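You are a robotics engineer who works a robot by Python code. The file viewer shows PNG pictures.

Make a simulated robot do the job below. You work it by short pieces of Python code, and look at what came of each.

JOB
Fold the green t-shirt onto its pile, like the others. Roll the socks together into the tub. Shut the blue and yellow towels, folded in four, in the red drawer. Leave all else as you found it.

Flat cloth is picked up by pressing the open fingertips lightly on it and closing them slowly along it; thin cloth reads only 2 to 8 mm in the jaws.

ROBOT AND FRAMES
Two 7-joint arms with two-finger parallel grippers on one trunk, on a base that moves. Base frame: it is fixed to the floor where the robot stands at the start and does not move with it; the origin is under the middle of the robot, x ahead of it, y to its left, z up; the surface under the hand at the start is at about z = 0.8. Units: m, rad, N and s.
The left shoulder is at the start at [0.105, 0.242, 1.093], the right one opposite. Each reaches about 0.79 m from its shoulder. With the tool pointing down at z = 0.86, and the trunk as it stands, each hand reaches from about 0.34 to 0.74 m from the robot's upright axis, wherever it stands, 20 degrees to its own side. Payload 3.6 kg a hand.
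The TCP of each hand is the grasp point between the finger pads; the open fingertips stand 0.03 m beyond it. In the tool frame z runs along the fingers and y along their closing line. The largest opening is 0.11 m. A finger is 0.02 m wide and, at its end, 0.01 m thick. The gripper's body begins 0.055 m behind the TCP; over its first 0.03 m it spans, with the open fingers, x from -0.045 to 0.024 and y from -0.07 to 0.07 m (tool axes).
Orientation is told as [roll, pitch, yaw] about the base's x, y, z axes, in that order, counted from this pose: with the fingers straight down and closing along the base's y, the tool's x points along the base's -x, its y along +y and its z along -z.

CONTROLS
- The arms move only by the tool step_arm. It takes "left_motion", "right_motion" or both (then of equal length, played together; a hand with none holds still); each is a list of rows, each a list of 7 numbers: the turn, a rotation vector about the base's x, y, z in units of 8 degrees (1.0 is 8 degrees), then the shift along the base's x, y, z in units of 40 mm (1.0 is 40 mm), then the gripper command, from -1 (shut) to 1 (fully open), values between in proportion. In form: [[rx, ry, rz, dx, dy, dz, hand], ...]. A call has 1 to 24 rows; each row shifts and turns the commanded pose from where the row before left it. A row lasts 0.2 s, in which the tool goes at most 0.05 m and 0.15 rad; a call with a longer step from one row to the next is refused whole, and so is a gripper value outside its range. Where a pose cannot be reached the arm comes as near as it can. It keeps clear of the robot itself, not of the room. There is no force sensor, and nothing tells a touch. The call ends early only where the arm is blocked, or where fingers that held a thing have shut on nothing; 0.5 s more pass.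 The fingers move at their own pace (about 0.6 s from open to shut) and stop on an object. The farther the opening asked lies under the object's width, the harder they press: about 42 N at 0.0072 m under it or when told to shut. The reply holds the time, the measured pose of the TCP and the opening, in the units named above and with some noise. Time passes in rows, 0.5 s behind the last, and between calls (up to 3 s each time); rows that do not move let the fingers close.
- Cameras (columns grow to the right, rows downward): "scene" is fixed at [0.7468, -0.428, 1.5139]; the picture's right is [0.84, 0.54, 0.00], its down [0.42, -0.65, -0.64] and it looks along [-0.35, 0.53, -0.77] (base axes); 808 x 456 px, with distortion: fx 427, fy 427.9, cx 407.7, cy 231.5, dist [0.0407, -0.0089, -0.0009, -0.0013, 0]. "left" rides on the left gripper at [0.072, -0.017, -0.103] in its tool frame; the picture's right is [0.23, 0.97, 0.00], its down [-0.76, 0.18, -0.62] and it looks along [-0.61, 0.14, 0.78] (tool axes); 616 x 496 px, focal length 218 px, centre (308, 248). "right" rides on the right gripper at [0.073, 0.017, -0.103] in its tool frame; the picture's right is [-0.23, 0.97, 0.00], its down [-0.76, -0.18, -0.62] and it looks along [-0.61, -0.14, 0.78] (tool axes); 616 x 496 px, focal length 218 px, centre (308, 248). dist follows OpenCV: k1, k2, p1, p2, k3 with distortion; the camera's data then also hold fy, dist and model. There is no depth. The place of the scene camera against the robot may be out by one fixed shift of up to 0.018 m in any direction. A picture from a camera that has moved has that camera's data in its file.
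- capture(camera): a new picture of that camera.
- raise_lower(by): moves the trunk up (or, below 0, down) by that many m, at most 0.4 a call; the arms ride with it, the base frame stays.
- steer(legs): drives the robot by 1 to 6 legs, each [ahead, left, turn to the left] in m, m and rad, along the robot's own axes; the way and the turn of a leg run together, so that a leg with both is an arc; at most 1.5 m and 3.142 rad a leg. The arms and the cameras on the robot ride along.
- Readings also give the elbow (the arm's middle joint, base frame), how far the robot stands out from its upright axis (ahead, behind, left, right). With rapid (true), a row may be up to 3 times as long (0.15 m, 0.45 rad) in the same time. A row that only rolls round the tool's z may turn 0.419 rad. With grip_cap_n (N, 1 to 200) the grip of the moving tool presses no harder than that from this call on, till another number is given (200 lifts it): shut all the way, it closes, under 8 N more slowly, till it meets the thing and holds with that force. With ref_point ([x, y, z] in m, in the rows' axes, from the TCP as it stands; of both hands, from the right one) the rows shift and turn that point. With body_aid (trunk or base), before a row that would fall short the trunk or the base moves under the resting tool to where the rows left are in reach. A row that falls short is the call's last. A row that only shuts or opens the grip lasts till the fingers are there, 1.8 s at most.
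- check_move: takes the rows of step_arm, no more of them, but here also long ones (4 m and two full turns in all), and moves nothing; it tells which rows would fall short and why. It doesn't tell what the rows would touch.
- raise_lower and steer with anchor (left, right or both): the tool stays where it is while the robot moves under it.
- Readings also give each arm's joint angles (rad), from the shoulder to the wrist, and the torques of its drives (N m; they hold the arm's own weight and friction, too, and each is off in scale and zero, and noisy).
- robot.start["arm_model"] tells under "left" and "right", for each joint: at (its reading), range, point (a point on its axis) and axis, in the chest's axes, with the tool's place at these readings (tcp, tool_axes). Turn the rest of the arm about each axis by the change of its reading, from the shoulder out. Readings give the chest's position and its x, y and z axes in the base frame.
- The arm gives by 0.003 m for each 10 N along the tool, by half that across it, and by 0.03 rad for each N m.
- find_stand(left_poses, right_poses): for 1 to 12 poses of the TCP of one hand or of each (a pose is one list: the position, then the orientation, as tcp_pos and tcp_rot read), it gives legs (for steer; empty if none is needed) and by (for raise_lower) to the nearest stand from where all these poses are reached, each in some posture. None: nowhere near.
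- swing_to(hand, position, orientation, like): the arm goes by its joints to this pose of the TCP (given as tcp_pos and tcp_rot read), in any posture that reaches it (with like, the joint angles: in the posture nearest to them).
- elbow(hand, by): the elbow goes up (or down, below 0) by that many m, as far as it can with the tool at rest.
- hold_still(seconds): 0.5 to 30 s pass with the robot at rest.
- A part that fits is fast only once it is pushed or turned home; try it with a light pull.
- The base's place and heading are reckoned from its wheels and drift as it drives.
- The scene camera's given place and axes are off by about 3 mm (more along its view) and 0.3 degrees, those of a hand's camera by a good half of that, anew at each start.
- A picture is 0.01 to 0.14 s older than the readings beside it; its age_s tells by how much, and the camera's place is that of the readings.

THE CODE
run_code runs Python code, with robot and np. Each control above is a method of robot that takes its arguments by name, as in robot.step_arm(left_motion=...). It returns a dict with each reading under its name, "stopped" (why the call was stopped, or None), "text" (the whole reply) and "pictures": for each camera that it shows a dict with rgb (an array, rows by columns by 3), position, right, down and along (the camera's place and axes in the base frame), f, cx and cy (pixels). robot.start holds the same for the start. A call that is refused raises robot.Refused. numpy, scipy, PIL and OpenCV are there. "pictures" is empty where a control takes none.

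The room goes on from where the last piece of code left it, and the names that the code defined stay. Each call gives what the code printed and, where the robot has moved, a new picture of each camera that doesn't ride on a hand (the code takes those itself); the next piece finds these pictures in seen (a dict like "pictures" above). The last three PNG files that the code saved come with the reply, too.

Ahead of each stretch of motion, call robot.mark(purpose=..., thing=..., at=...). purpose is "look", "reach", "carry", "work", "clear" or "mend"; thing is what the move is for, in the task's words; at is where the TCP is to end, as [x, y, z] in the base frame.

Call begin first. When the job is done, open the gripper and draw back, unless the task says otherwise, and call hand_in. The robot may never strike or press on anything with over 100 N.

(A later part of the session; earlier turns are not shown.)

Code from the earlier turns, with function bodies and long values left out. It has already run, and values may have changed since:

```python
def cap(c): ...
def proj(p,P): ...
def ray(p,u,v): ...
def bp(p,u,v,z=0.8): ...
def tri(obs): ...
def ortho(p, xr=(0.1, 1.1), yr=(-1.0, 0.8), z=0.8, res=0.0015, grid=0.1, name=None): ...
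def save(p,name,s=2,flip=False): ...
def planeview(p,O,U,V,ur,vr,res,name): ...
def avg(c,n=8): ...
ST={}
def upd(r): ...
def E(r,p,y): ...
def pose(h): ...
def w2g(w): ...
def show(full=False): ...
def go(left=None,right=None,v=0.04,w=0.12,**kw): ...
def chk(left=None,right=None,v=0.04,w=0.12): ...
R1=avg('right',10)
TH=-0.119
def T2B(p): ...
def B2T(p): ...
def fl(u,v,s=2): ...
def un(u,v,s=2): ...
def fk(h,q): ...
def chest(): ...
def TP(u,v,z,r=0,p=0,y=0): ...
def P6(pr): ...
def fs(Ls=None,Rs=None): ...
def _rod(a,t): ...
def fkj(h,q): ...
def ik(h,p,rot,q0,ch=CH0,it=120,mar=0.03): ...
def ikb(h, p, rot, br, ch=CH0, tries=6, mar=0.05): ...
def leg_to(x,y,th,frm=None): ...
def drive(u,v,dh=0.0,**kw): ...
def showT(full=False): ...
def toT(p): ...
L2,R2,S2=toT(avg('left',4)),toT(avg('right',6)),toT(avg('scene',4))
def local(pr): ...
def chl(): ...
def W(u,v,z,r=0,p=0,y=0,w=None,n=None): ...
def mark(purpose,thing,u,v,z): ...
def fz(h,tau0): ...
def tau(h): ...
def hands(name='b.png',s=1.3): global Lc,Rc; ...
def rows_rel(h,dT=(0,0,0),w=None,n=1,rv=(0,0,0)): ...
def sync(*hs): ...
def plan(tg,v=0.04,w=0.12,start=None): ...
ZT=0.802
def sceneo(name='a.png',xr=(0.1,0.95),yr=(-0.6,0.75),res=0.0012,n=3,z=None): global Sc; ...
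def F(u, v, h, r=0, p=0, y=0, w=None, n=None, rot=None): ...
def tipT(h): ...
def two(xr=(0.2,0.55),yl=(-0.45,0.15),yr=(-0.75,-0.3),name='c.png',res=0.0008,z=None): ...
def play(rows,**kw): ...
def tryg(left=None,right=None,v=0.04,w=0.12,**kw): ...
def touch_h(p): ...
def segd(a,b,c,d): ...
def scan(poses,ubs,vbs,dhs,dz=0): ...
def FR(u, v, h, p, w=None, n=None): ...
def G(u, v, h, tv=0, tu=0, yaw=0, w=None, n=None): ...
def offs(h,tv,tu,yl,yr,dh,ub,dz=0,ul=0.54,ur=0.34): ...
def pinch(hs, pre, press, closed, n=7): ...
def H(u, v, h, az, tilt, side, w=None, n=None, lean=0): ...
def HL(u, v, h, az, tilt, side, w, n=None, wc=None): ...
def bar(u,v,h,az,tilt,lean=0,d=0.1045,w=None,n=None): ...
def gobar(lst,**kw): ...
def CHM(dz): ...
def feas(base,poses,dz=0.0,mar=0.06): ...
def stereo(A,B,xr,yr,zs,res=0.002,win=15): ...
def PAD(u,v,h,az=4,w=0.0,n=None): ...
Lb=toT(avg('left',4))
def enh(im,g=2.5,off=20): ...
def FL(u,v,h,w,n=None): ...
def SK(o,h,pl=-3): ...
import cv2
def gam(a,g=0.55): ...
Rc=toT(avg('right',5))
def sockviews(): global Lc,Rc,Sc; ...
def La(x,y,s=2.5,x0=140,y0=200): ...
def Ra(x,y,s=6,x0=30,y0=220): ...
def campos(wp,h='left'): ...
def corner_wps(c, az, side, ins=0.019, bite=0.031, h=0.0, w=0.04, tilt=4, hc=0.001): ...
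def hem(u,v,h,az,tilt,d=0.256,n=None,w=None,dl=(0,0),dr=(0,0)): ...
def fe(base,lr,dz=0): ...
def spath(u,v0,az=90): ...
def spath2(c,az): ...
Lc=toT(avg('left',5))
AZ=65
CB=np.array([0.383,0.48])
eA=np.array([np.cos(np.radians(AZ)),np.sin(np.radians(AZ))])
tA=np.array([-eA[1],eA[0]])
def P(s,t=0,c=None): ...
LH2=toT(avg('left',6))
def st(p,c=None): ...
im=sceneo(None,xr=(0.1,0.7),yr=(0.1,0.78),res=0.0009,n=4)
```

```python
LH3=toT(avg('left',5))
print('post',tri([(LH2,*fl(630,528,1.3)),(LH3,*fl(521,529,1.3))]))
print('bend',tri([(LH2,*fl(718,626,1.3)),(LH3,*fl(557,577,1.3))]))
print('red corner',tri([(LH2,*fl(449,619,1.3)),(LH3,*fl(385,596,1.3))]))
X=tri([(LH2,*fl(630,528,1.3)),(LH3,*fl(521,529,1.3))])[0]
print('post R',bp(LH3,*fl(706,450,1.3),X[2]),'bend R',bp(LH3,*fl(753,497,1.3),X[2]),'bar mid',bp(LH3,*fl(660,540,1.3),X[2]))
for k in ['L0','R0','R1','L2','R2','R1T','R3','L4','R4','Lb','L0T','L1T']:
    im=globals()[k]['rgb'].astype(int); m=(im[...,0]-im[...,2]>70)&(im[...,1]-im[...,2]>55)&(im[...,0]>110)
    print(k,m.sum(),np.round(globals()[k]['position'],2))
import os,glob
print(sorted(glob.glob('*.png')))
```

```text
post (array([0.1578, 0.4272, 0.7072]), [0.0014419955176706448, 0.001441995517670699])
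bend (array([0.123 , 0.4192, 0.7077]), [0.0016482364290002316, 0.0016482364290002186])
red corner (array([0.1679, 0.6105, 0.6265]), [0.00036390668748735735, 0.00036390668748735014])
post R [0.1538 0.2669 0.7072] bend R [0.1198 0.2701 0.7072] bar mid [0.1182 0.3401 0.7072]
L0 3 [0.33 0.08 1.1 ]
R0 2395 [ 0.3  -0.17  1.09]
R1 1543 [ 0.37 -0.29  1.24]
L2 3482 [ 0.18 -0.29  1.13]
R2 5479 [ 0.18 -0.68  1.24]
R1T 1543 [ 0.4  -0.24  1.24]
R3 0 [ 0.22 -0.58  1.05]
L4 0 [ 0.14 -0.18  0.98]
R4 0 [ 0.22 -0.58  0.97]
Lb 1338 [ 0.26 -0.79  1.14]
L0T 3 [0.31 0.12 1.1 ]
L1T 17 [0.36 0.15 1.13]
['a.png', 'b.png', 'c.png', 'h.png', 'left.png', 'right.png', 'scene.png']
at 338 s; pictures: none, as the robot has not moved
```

```python
ims=[]
for k,isT in [('R2',0),('R1',0),('L2',0),('R0',0)]:
    p=globals()[k]; p=p if isT else toT(p)
    ims.append(ortho(p,xr=(0.55,0.95),yr=(-1.15,-0.68),z=ZT+0.005,res=0.0008,grid=0.05))
save(np.vstack([np.hstack(ims[:2]),np.hstack(ims[2:])]),'a.png',1)
def crop(p,X,r=55,s=6):
    q=proj(p,np.array(X)); x,y=int(q[0]),int(q[1]); im=np.pad(p['rgb'],((r,r),(r,r),(0,0)))[y:y+2*r,x:x+2*r][::-1,::-1]
    return cv2.resize(np.ascontiguousarray(im),None,fx=s,fy=s,interpolation=cv2.INTER_CUBIC)
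save(np.hstack([crop(toT(globals()[k]),[0.77,-0.9,0.82]) for k in('R2','R1','R0')]),'b.png',1)
```

```text
at 338 s; pictures: a.png, b.png
```

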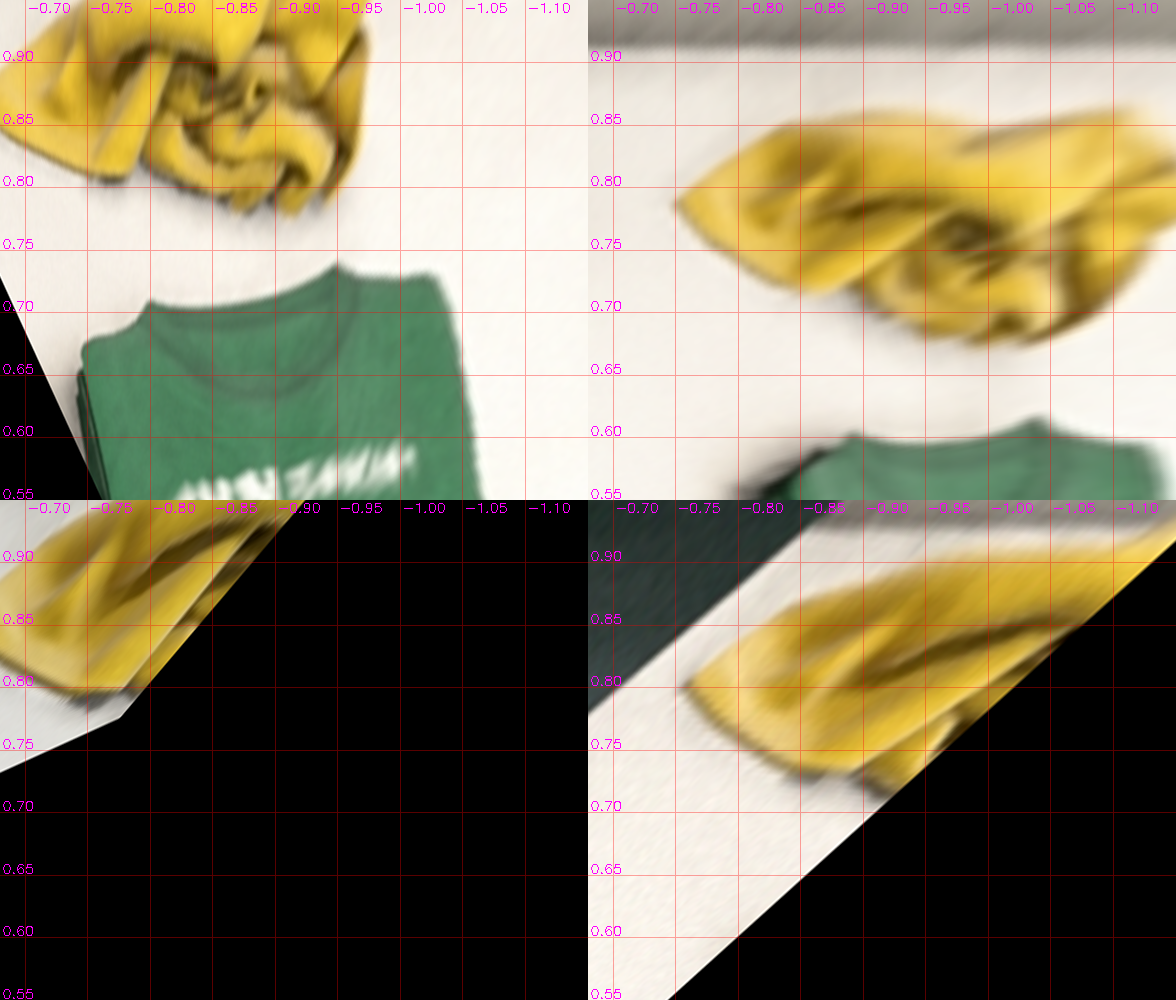

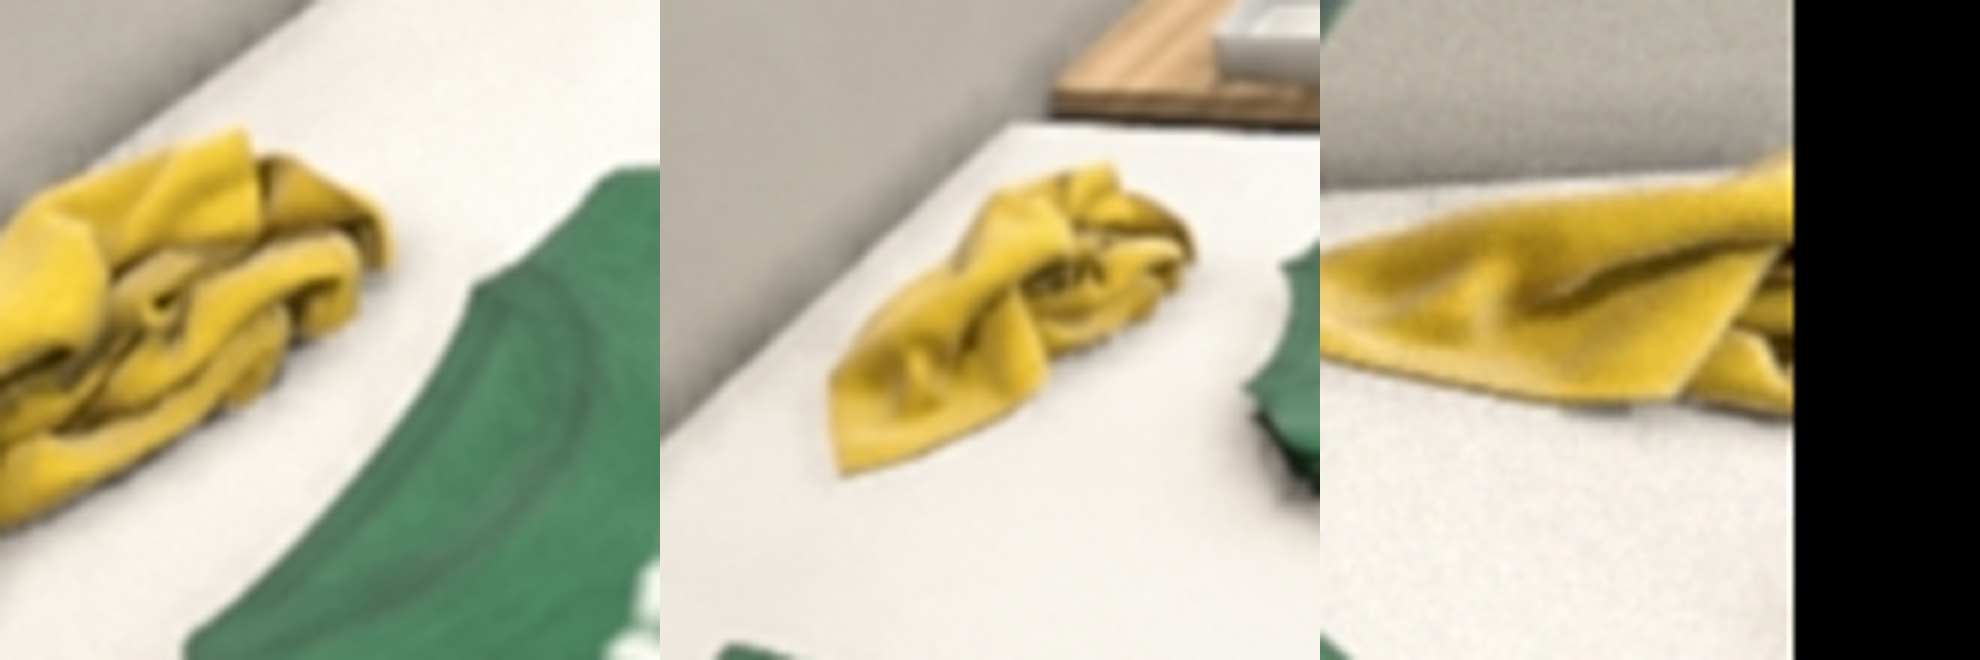

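```python
for tilt in (4,10):
  for dh in (-20,-30,-40):
    print(tilt,dh,[(vb,int(feas((-0.05,vb,dh),{'left':H(0.80,-0.786,0.0,-35,tilt,1)},mar=0.04)[0])) for vb in (-0.7,-0.76,-0.82,-0.88,-0.94)])
save(np.hstack([R2['rgb'][::-1,::-1],R1['rgb'][::-1,::-1],Lb['rgb'][::-1,::-1]]),'a.png',1.05)
m=ortho(R2,xr=(0.55,0.95),yr=(-1.15,-0.68),z=ZT+0.005,res=0.0006,grid=0.05); m2=ortho(Lb,xr=(0.55,0.95),yr=(-1.15,-0.68),z=ZT+0.005,res=0.0006,grid=0.05); save(np.hstack([m,m2]),'b.png',1)
```

```text
4 -20 [(-0.7, 0), (-0.76, 0), (-0.82, 0), (-0.88, 0), (-0.94, 0)]
4 -30 [(-0.7, 0), (-0.76, 0), (-0.82, 0), (-0.88, 0), (-0.94, 0)]
4 -40 [(-0.7, 0), (-0.76, 0), (-0.82, 0), (-0.88, 0), (-0.94, 0)]
10 -20 [(-0.7, 0), (-0.76, 0), (-0.82, 0), (-0.88, 0), (-0.94, 0)]
10 -30 [(-0.7, 0), (-0.76, 0), (-0.82, 0), (-0.88, 0), (-0.94, 0)]
10 -40 [(-0.7, 0), (-0.76, 1), (-0.82, 1), (-0.88, 1), (-0.94, 1)]
at 338 s; pictures: a.png, b.png
```

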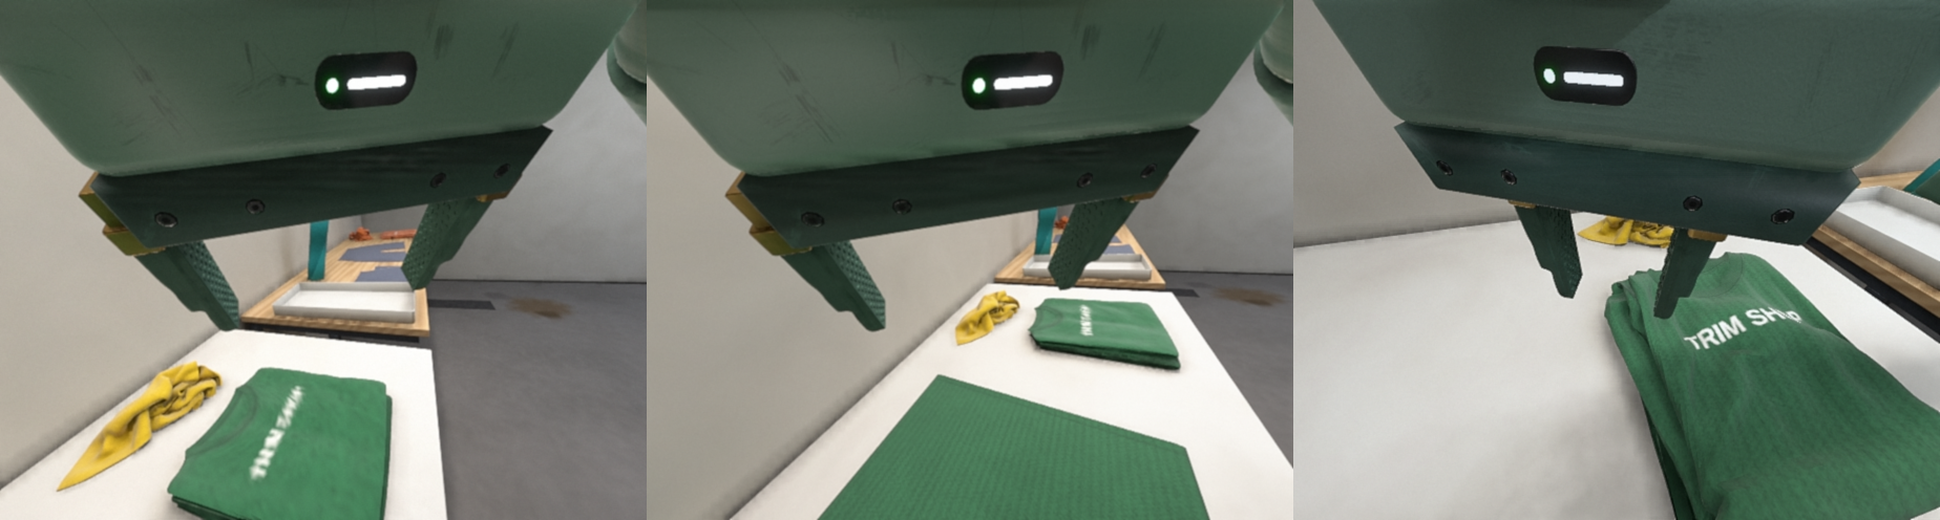

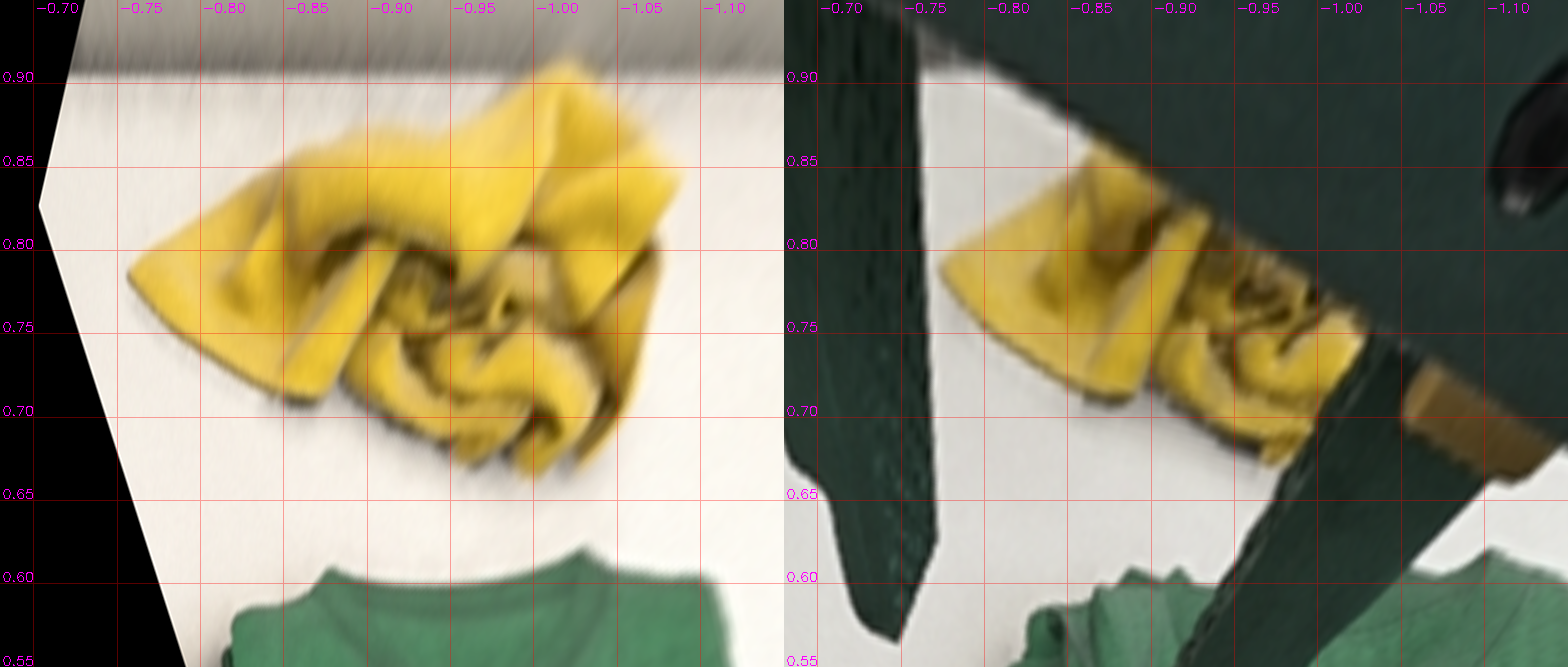

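```python
def baseT():
    b=ST['robot x, y, heading']; p=B2T([b[0],b[1],0]); return np.array([p[0],p[1],np.degrees(b[2]-TH)])
def loc(x,y,b=None):
    b=baseT() if b is None else b; a=np.radians(b[2]); return np.array([b[0]+x*np.cos(a)-y*np.sin(a),b[1]+x*np.sin(a)+y*np.cos(a)])
def legs_for(pts):
    cur=baseT(); L=[]
    for p in pts:
        th=np.radians(p[2]-cur[2]); a=np.radians(cur[2]); d=np.array(p[:2])-cur[:2]
        dl=np.array([np.cos(a)*d[0]+np.sin(a)*d[1],-np.sin(a)*d[0]+np.cos(a)*d[1]])
        if abs(th)>1e-6:
            M=np.array([[np.sin(th),-(1-np.cos(th))],[1-np.cos(th),np.sin(th)]])/th; dl=np.linalg.solve(M,dl)
        L.append([float(dl[0]),float(dl[1]),float(th)]); cur=np.array(p,float)
    return L
p=T2B([-0.2,-0.2,0]); print(leg_to(p[0],p[1],TH+np.radians(-10)),legs_for([(-0.2,-0.2,-10)]))
```

```text
[-0.1871057076967111, -0.1725025774589074, -1.0655329251994328] [[-0.18710570769671112, -0.17250257745890737, -1.065532925199433]]
at 338 s; pictures: none, as the robot has not moved
```

```python
def drives(pts,**kw):
    r=robot.steer(legs=legs_for(pts),**kw); upd(r); sync()
    if r['stopped']: print('STOPPED',r['text'])
    return r
b=baseT()
mark('reach','yellow towel',0.78,-0.77,0.92)
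print(tryg(left=[H(*loc(0.50,0.16),0.19,b[2],16,1,0.04)],right=[H(*loc(0.47,-0.20),0.21,b[2]+5,20,-1,0.04)],v=0.04))
drives([(-0.18,-0.15,-25),(-0.057,-0.80,-42)])
hands('h.png',1.3); showT()
```

```text
True
left T [ 0.4304 -1.0063  1.0233] [  16.1   -0.2 -130.6] w 0.0403 elb [ 0.5  -0.72  1.11]
right T [ 0.1713 -1.2594  1.0427] [-20.1   0.   54.2] w 0.04 elb [-0.12 -1.37  1.16]
t 349.1 baseT [-0.0444 -0.8072] -40.62 chestT [ 0.0204 -0.8646  1.0983] stopped None
at 349 s; pictures: scene, h.png
```

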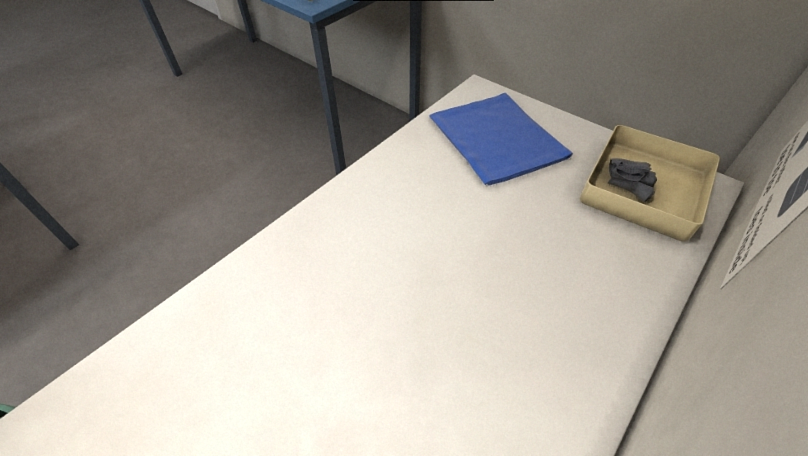

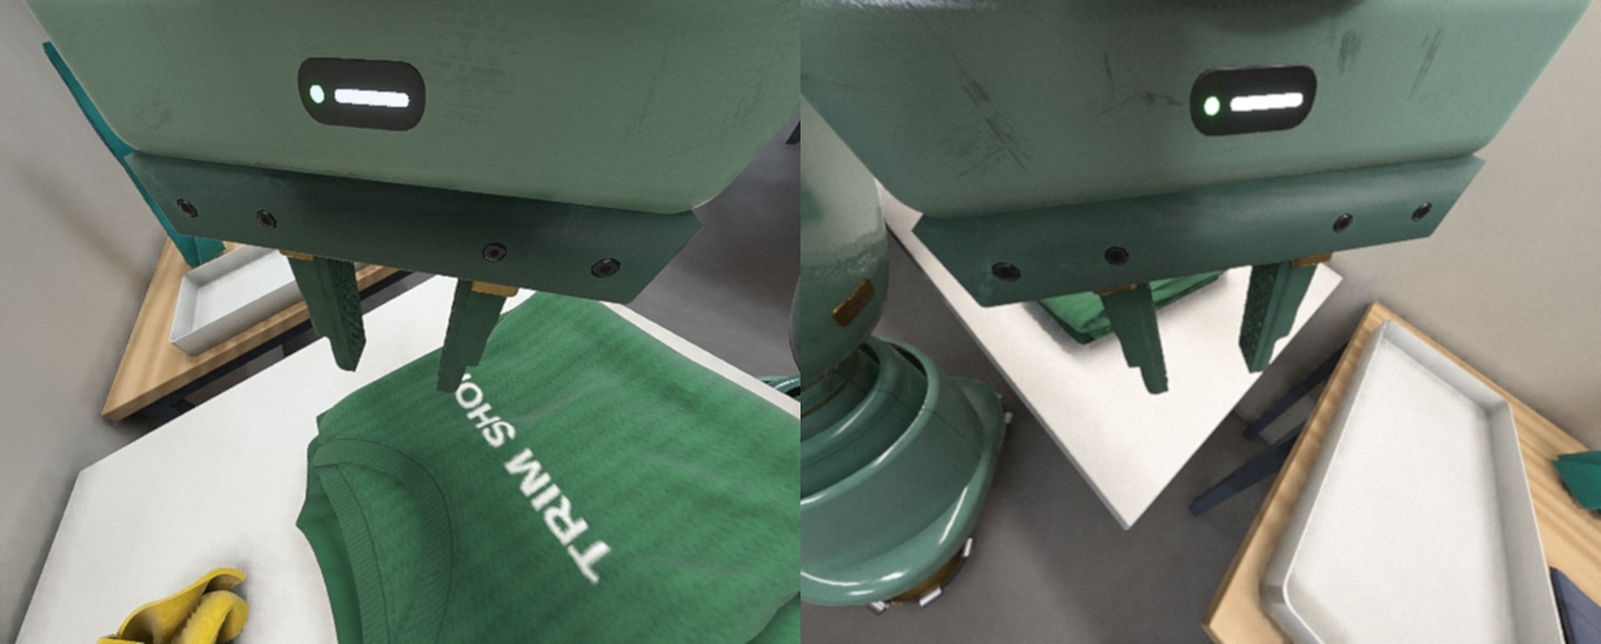

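```python
print(bp(Rc,*fl(327,526,1.3),ZT),bp(Lc,*fl(80,471,1.3),ZT),bp(Rc,*fl(88,222,1.3),ZT))
print(tryg(left=[H(0.62,-0.88,0.17,-41,14,1,0.04),H(0.755,-0.765,0.09,-42,16,1,0.04)],v=0.04))
hands('h.png',1.3); showT()
m=ortho(Lc,xr=(0.62,0.95),yr=(-1.12,-0.68),z=ZT+0.003,res=0.0005,grid=0.02); save(gam(m,0.9),'c.png',1)
```

```text
[ 0.1478 -1.2952  0.802 ] [ 0.9073 -1.2931  0.802 ] [ 0.1486 -0.7781  0.802 ]
True
left T [ 0.7479 -0.7601  0.9223] [  15.9   -0.1 -132. ] w 0.0403 elb [ 0.47 -0.58  1.03]
right T [ 0.1712 -1.2591  1.0428] [-20.1   0.   54.2] w 0.04 elb [-0.12 -1.37  1.16]
t 352.4 baseT [-0.0444 -0.8071] -40.62 chestT [ 0.0203 -0.8643  1.0984] stopped None
at 352 s; pictures: scene, h.png, c.png
```

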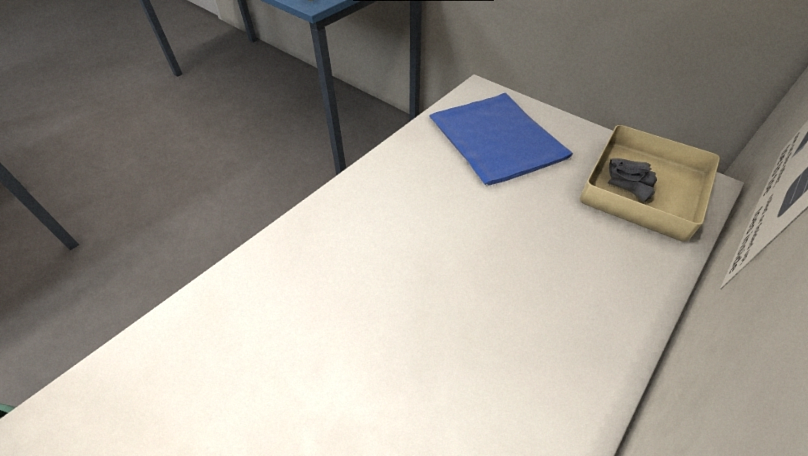

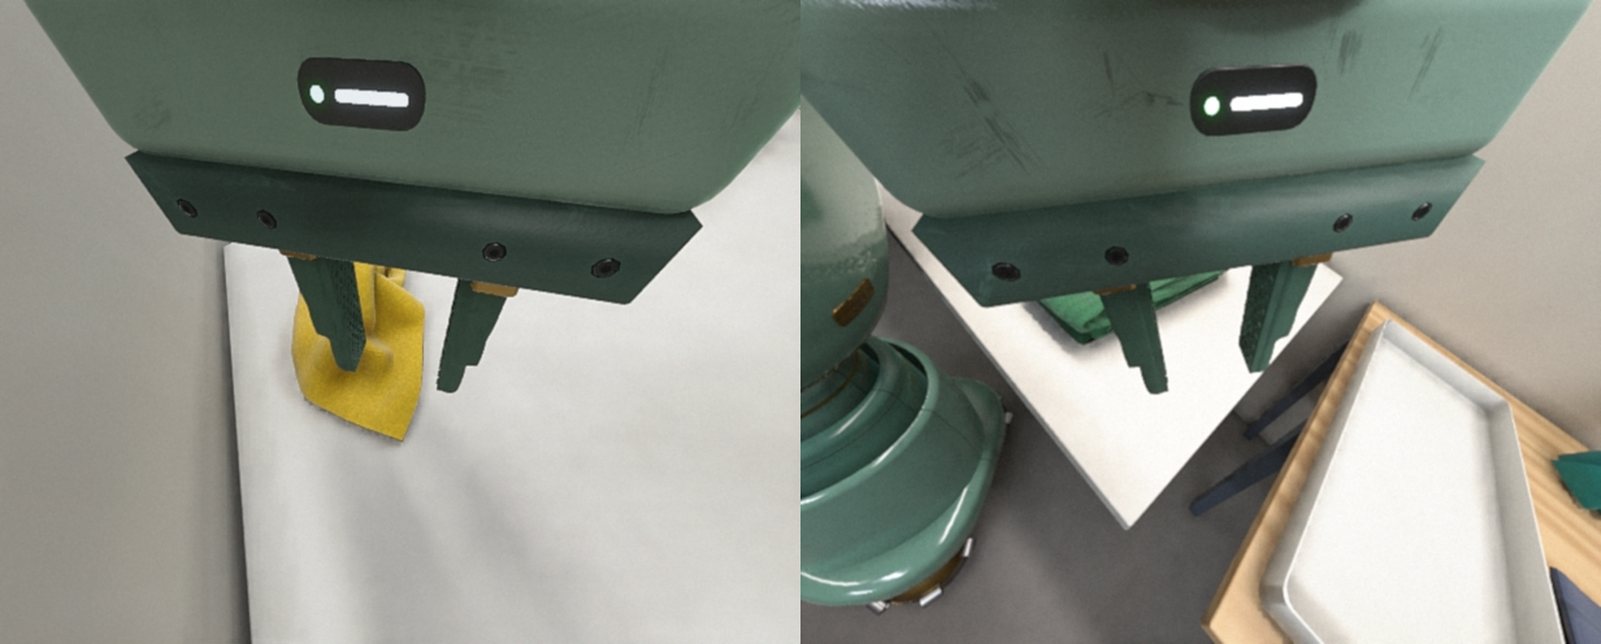

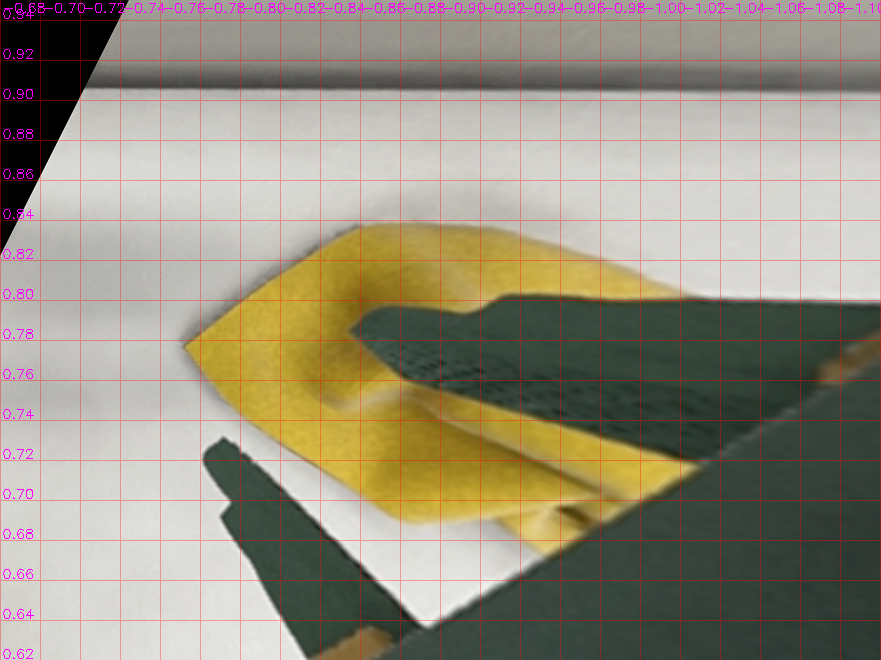

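```python
def HL2(u,v,h,az,tilt,side,w,n=None,wc=None,lean=0):
    a=np.radians(az); t=np.radians(tilt); d=(w if wc is None else wc)/2+0.01
    return H(u+d*np.cos(t)*np.cos(a),v+d*np.cos(t)*np.sin(a),h+d*np.sin(t),az,tilt,side,w,n,lean)
def corner_wps(c,az,side,ins=0.019,bite=0.031,h=0.0,w=0.040,tilt=4,hc=0.001,lean=0):
    a=np.radians(az); n=np.array([np.cos(a),np.sin(a)]); t=np.array([np.sin(a),-np.cos(a)])*side
    p=np.array(c[:2])+t*ins
    o=p+n*(bite-w-0.01); e=p+n*(bite-0.017)
    return [HL2(*o,0.018,az,tilt,side,w,lean=lean)],HL2(*o,h,az,tilt,side,w,n=2,lean=lean),HL2(*e,hc,az,tilt,side,0.0,wc=0.007,lean=lean)
B=tuple(baseT())
for tilt,lean in ((4,0),(4,4),(4,8),(6,6)):
    a,b,c=corner_wps((0.777,-0.752),-50,1,bite=0.032,w=0.041,tilt=tilt,lean=lean)
    print(tilt,lean,[feas(B,{'left':x},mar=0.04)[0] for x in (a[0],b,c)])
a,b,c=corner_wps((0.777,-0.752),-50,1,bite=0.032,w=0.041,tilt=4,lean=6,h=0.0005,hc=0.0015)
mark('reach','yellow towel',0.78,-0.785,0.836)
print(pinch(['left'],{'left':a},{'left':b},{'left':c},n=7))
hands('h.png',1.3); showT()
save(gam(Lc['rgb'][::-1,::-1][190:400,170:450],0.9),'b.png',3)
```

```text
4 0 [True, True, True]
4 4 [True, True, True]
4 8 [True, True, True]
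6 6 [True, True, True]
press {'left': (array([ 1.8, -1.1,  2. ]), array([ 0.7685, -0.7737,  0.0043]))}
closed {'left': (array([-0.8,  3.1,  7.6]), 0.0074)}
True
left T [ 0.7752 -0.786   0.8394] [   3.9    5.9 -139.4] w 0.0074 elb [ 0.49 -0.67  1.01]
right T [ 0.1703 -1.2592  1.0428] [-20.2  -0.1  54.2] w 0.04 elb [-0.12 -1.37  1.16]
t 356.2 baseT [-0.0444 -0.8071] -40.62 chestT [ 0.0192 -0.8642  1.0984] stopped None
at 356 s; pictures: scene, h.png, b.png
```

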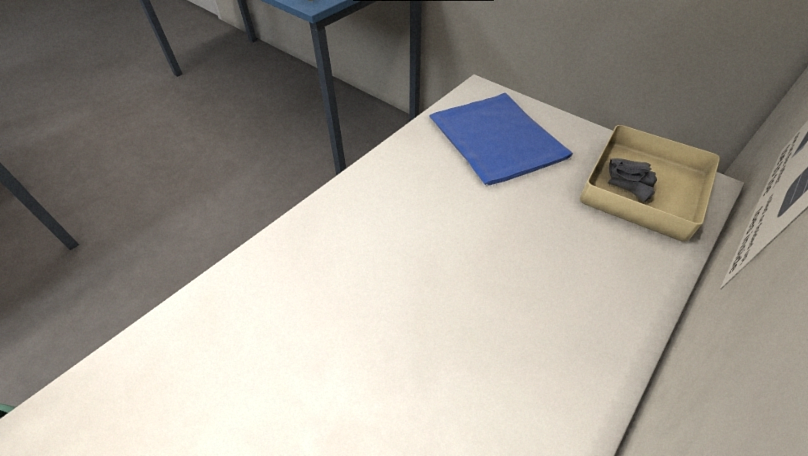

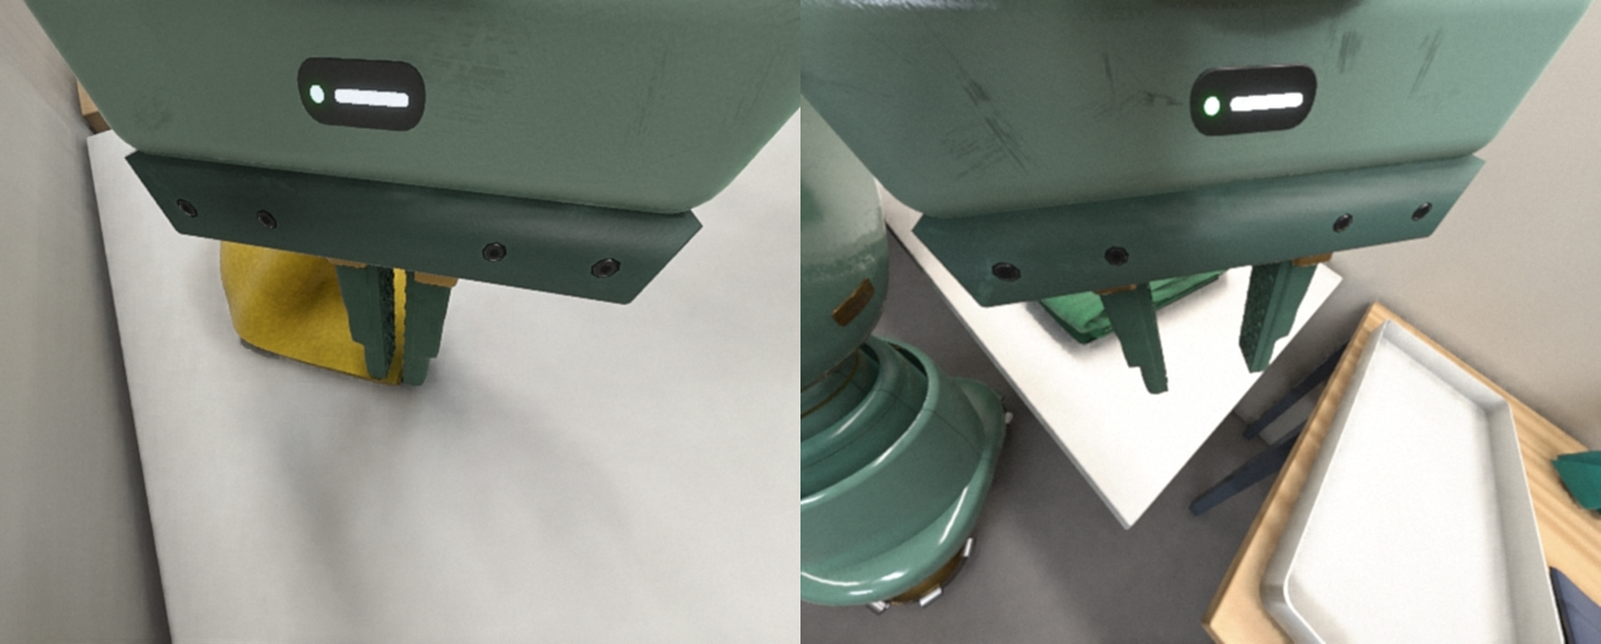

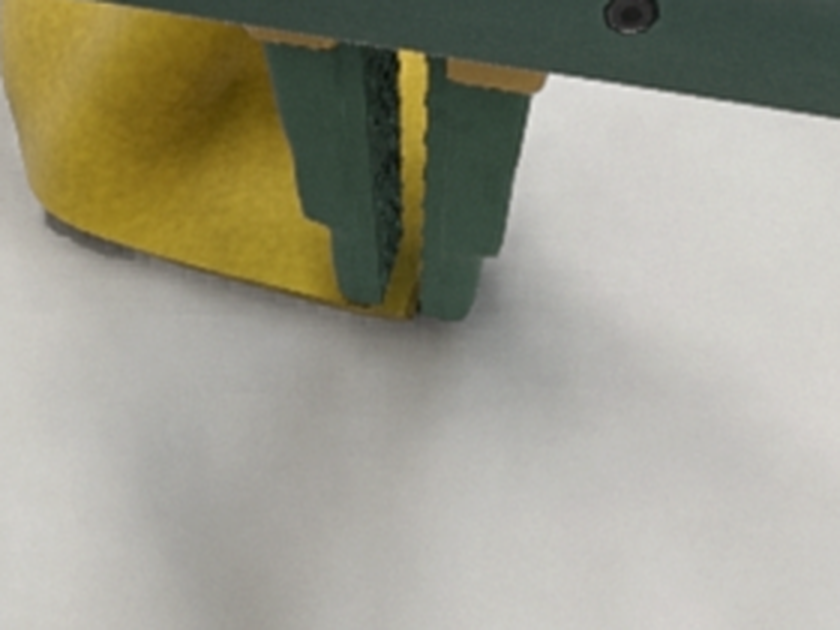

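```python
mark('work','yellow towel',0.45,-0.15,0.86)
print(tryg(left=[H(0.772,-0.765,0.022,-50,8,1,lean=6),H(0.725,-0.62,0.03,-50,8,1,lean=4),H(0.66,-0.46,0.03,-48,6,1,lean=4)],v=0.025))
hands('h.png',1.3); showT()
m=ortho(Lc,xr=(0.45,0.95),yr=(-1.15,-0.4),z=ZT+0.005,res=0.0008,grid=0.05); save(gam(m,0.9),'c.png',1)
```

```text
True
left T [ 0.655  -0.4593  0.8639] [   6.     3.8 -137.6] w 0.0022 elb [ 0.37 -0.45  1.18]
right T [ 0.1711 -1.2592  1.0426] [-20.1  -0.1  54.2] w 0.04 elb [-0.12 -1.37  1.16]
t 359.9 baseT [-0.0444 -0.8071] -40.62 chestT [ 0.0201 -0.8645  1.0985] stopped None
at 360 s; pictures: scene, h.png, c.png
```

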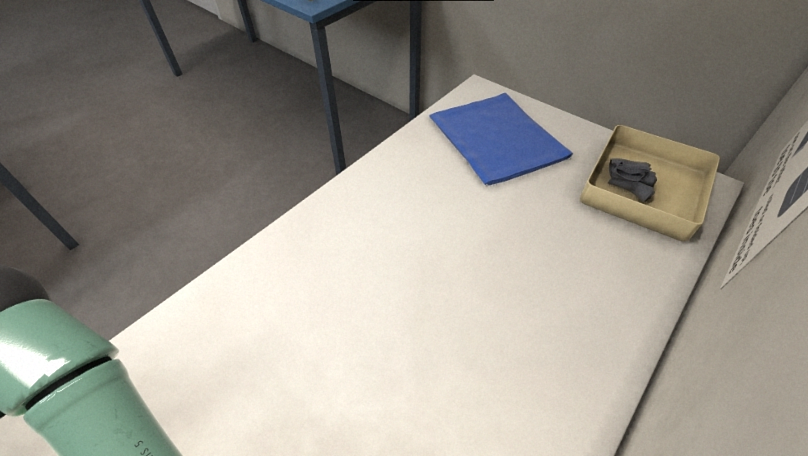

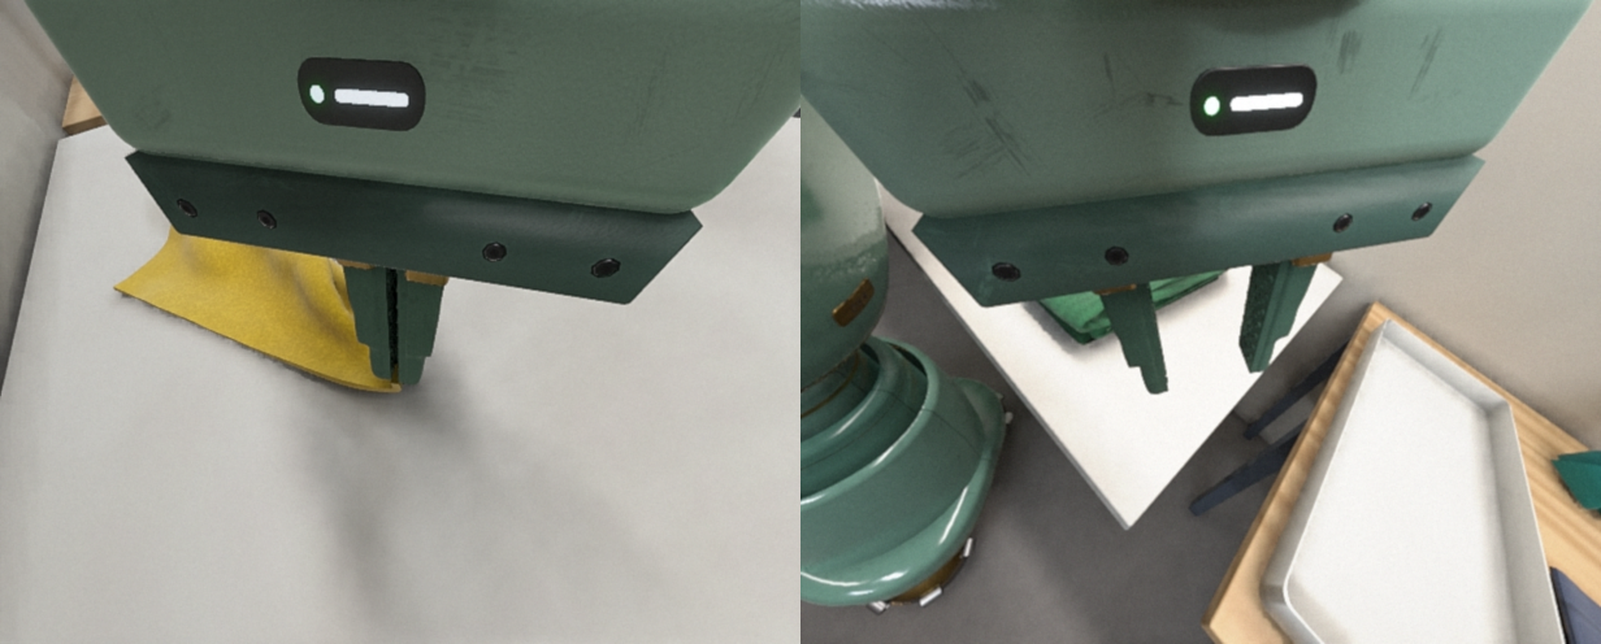

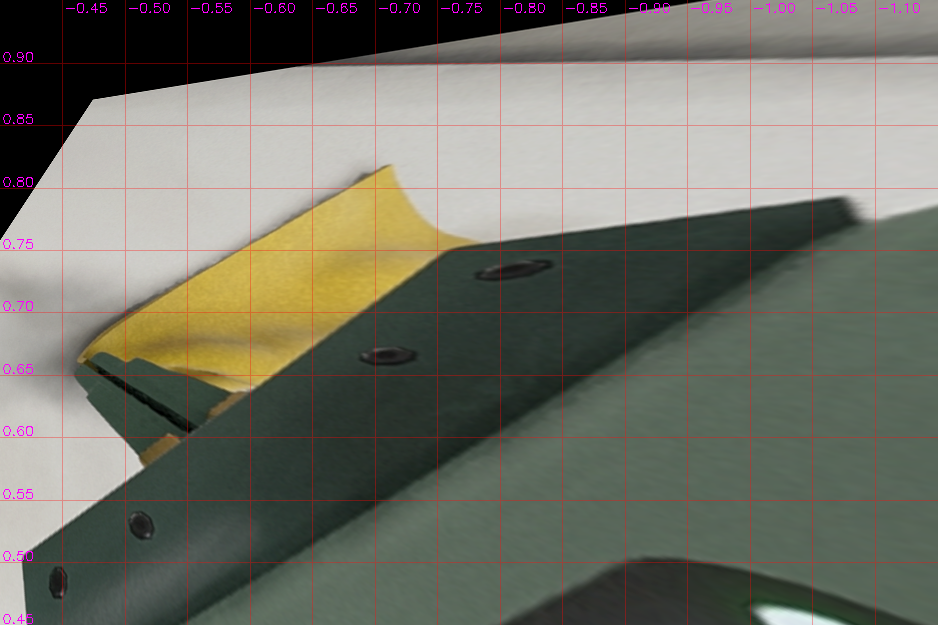

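```python
b=baseT(); t=tipT('left'); a=np.radians(b[2]); d=t[:2]-b[:2]; lx,ly=np.cos(a)*d[0]+np.sin(a)*d[1],-np.sin(a)*d[0]+np.cos(a)*d[1]
B2=(-0.075,-0.60,-22); print(lx,ly,loc(lx,ly,np.array(B2)))
mark('work','yellow towel',*loc(lx,ly,np.array(B2)),0.864)
drives([B2])
hands('h.png',1.3); showT()
im=sceneo(None,xr=(0.12,0.93),yr=(-0.7,0.3),res=0.001,n=4); save(im,'a.png',1)
```

```text
0.3077449766430279 0.7208817616004304 [ 0.4804 -0.0469]
left T [ 0.4802 -0.0428  0.8639] [   6.1    3.8 -119.4] w 0.0022 elb [ 0.21 -0.12  1.18]
right T [ 0.2714 -0.9532  1.043 ] [-20.1  -0.   72.5] w 0.04 elb [ 0.03 -1.15  1.15]
t 362.3 baseT [-0.0717 -0.5946] -22.63 chestT [ 0.0046 -0.6261  1.0982] stopped None
at 362 s; pictures: scene, h.png, a.png
```

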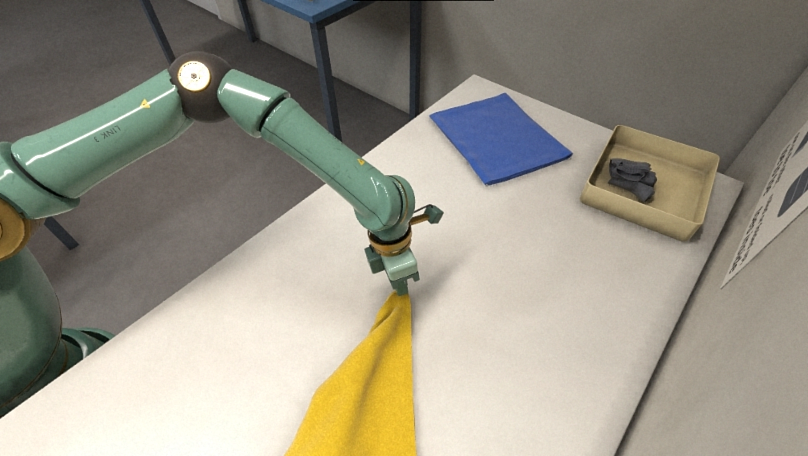

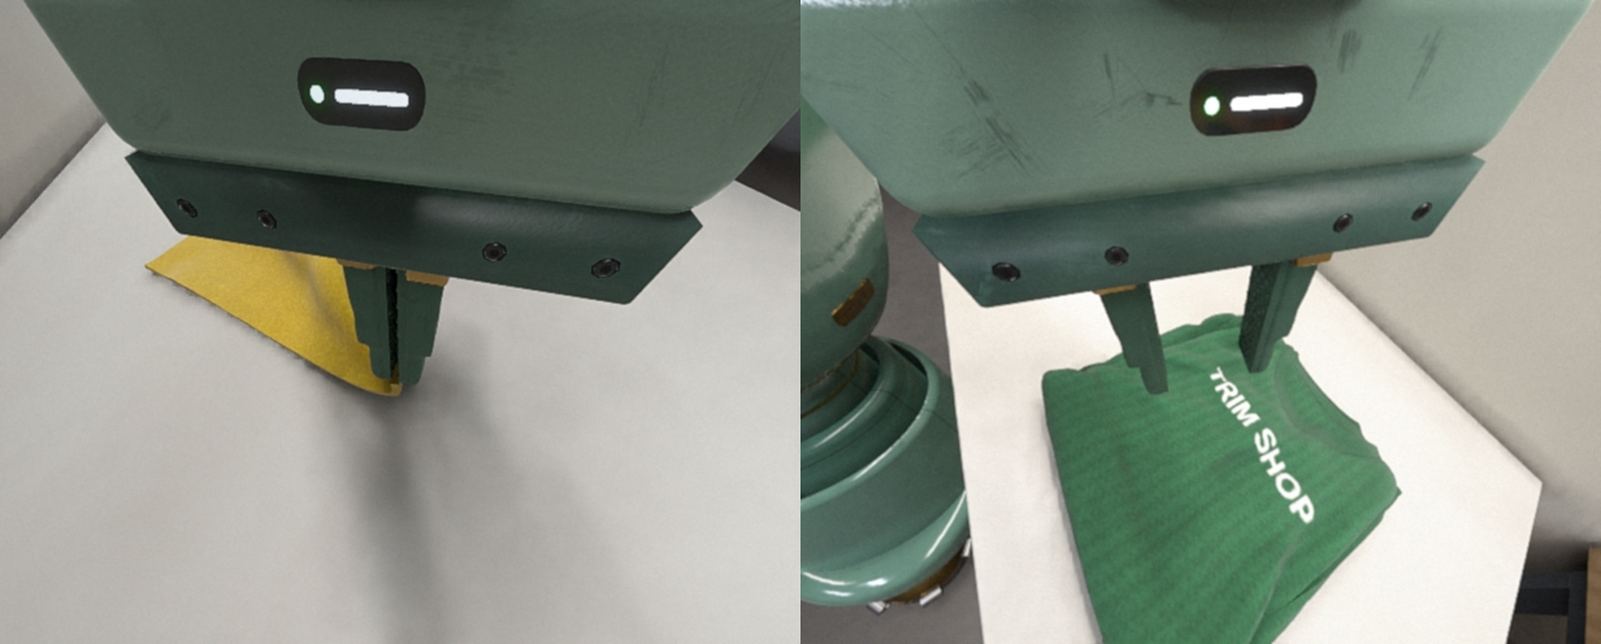

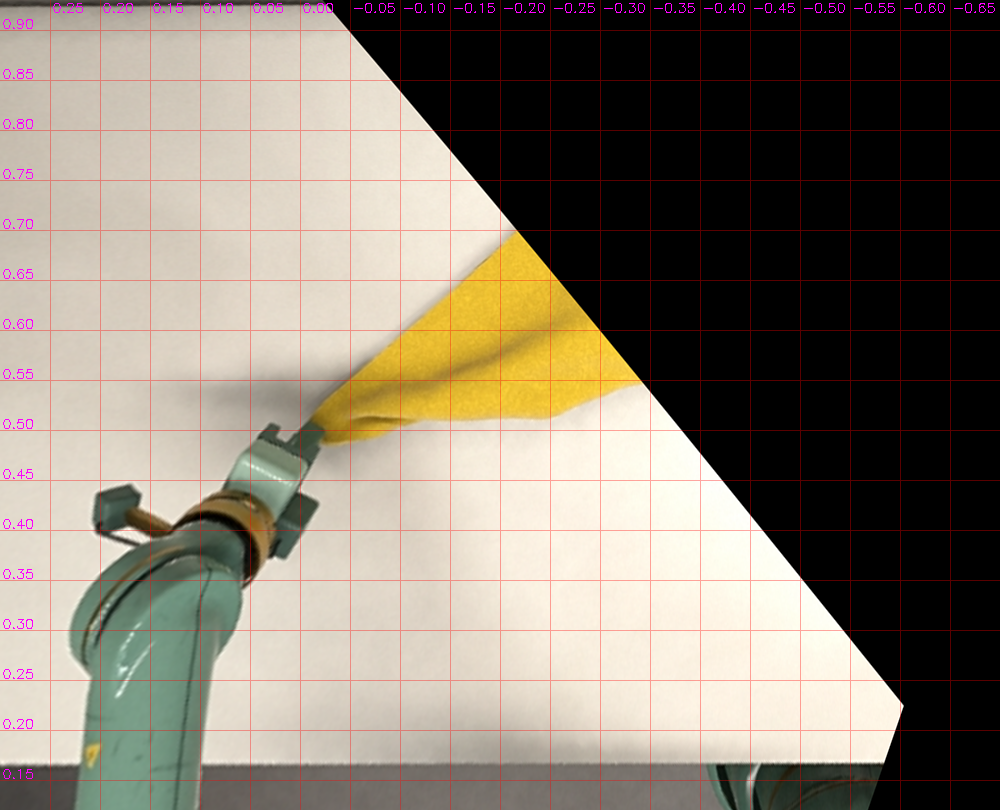

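```python
mark('work','yellow towel',0.36,0.015,0.84)
print(tryg(left=[H(0.42,-0.012,0.025,-34,22,1),H(0.365,0.018,0.014,-40,36,1)],v=0.025))
mark('clear','yellow towel',0.35,0.02,0.91)
print(tryg(left=[H(0.365,0.018,0.018,-40,36,1,0.02,n=2),H(0.347,0.033,0.04,-36,30,1,0.03,n=2),H(0.352,0.02,0.085,40,4,1,0.04)],v=0.03,w=0.14))
hands('h.png',1.3); showT(True)
im=sceneo(None,xr=(0.12,0.93),yr=(-0.7,0.3),res=0.001,n=4); save(im,'a.png',1)
```

```text
True
True
left T [0.351  0.0188 0.919 ] [  4.2   0.3 -50. ] w 0.0394 elb [ 0.11 -0.12  1.22]
   q [1.007, 2.238, -1.428, 1.51, 2.44, -1.241, -0.946] tau [-2.74, 12.95, 5.74, -3.12, -0.09, -0.02, -0.29]
right T [ 0.2714 -0.9544  1.0429] [-20.1   0.   72.4] w 0.04 elb [ 0.03 -1.15  1.15]
   q [2.08, 0.929, -1.401, 2.234, 2.285, -2.032, 0.33] tau [11.28, -0.73, 6.38, -2.21, -0.15, -0.06, 0.0]
t 368.2 baseT [-0.0717 -0.5949] -22.63 chestT [ 0.0045 -0.6269  1.0986] stopped None
at 368 s; pictures: scene, h.png, a.png
```

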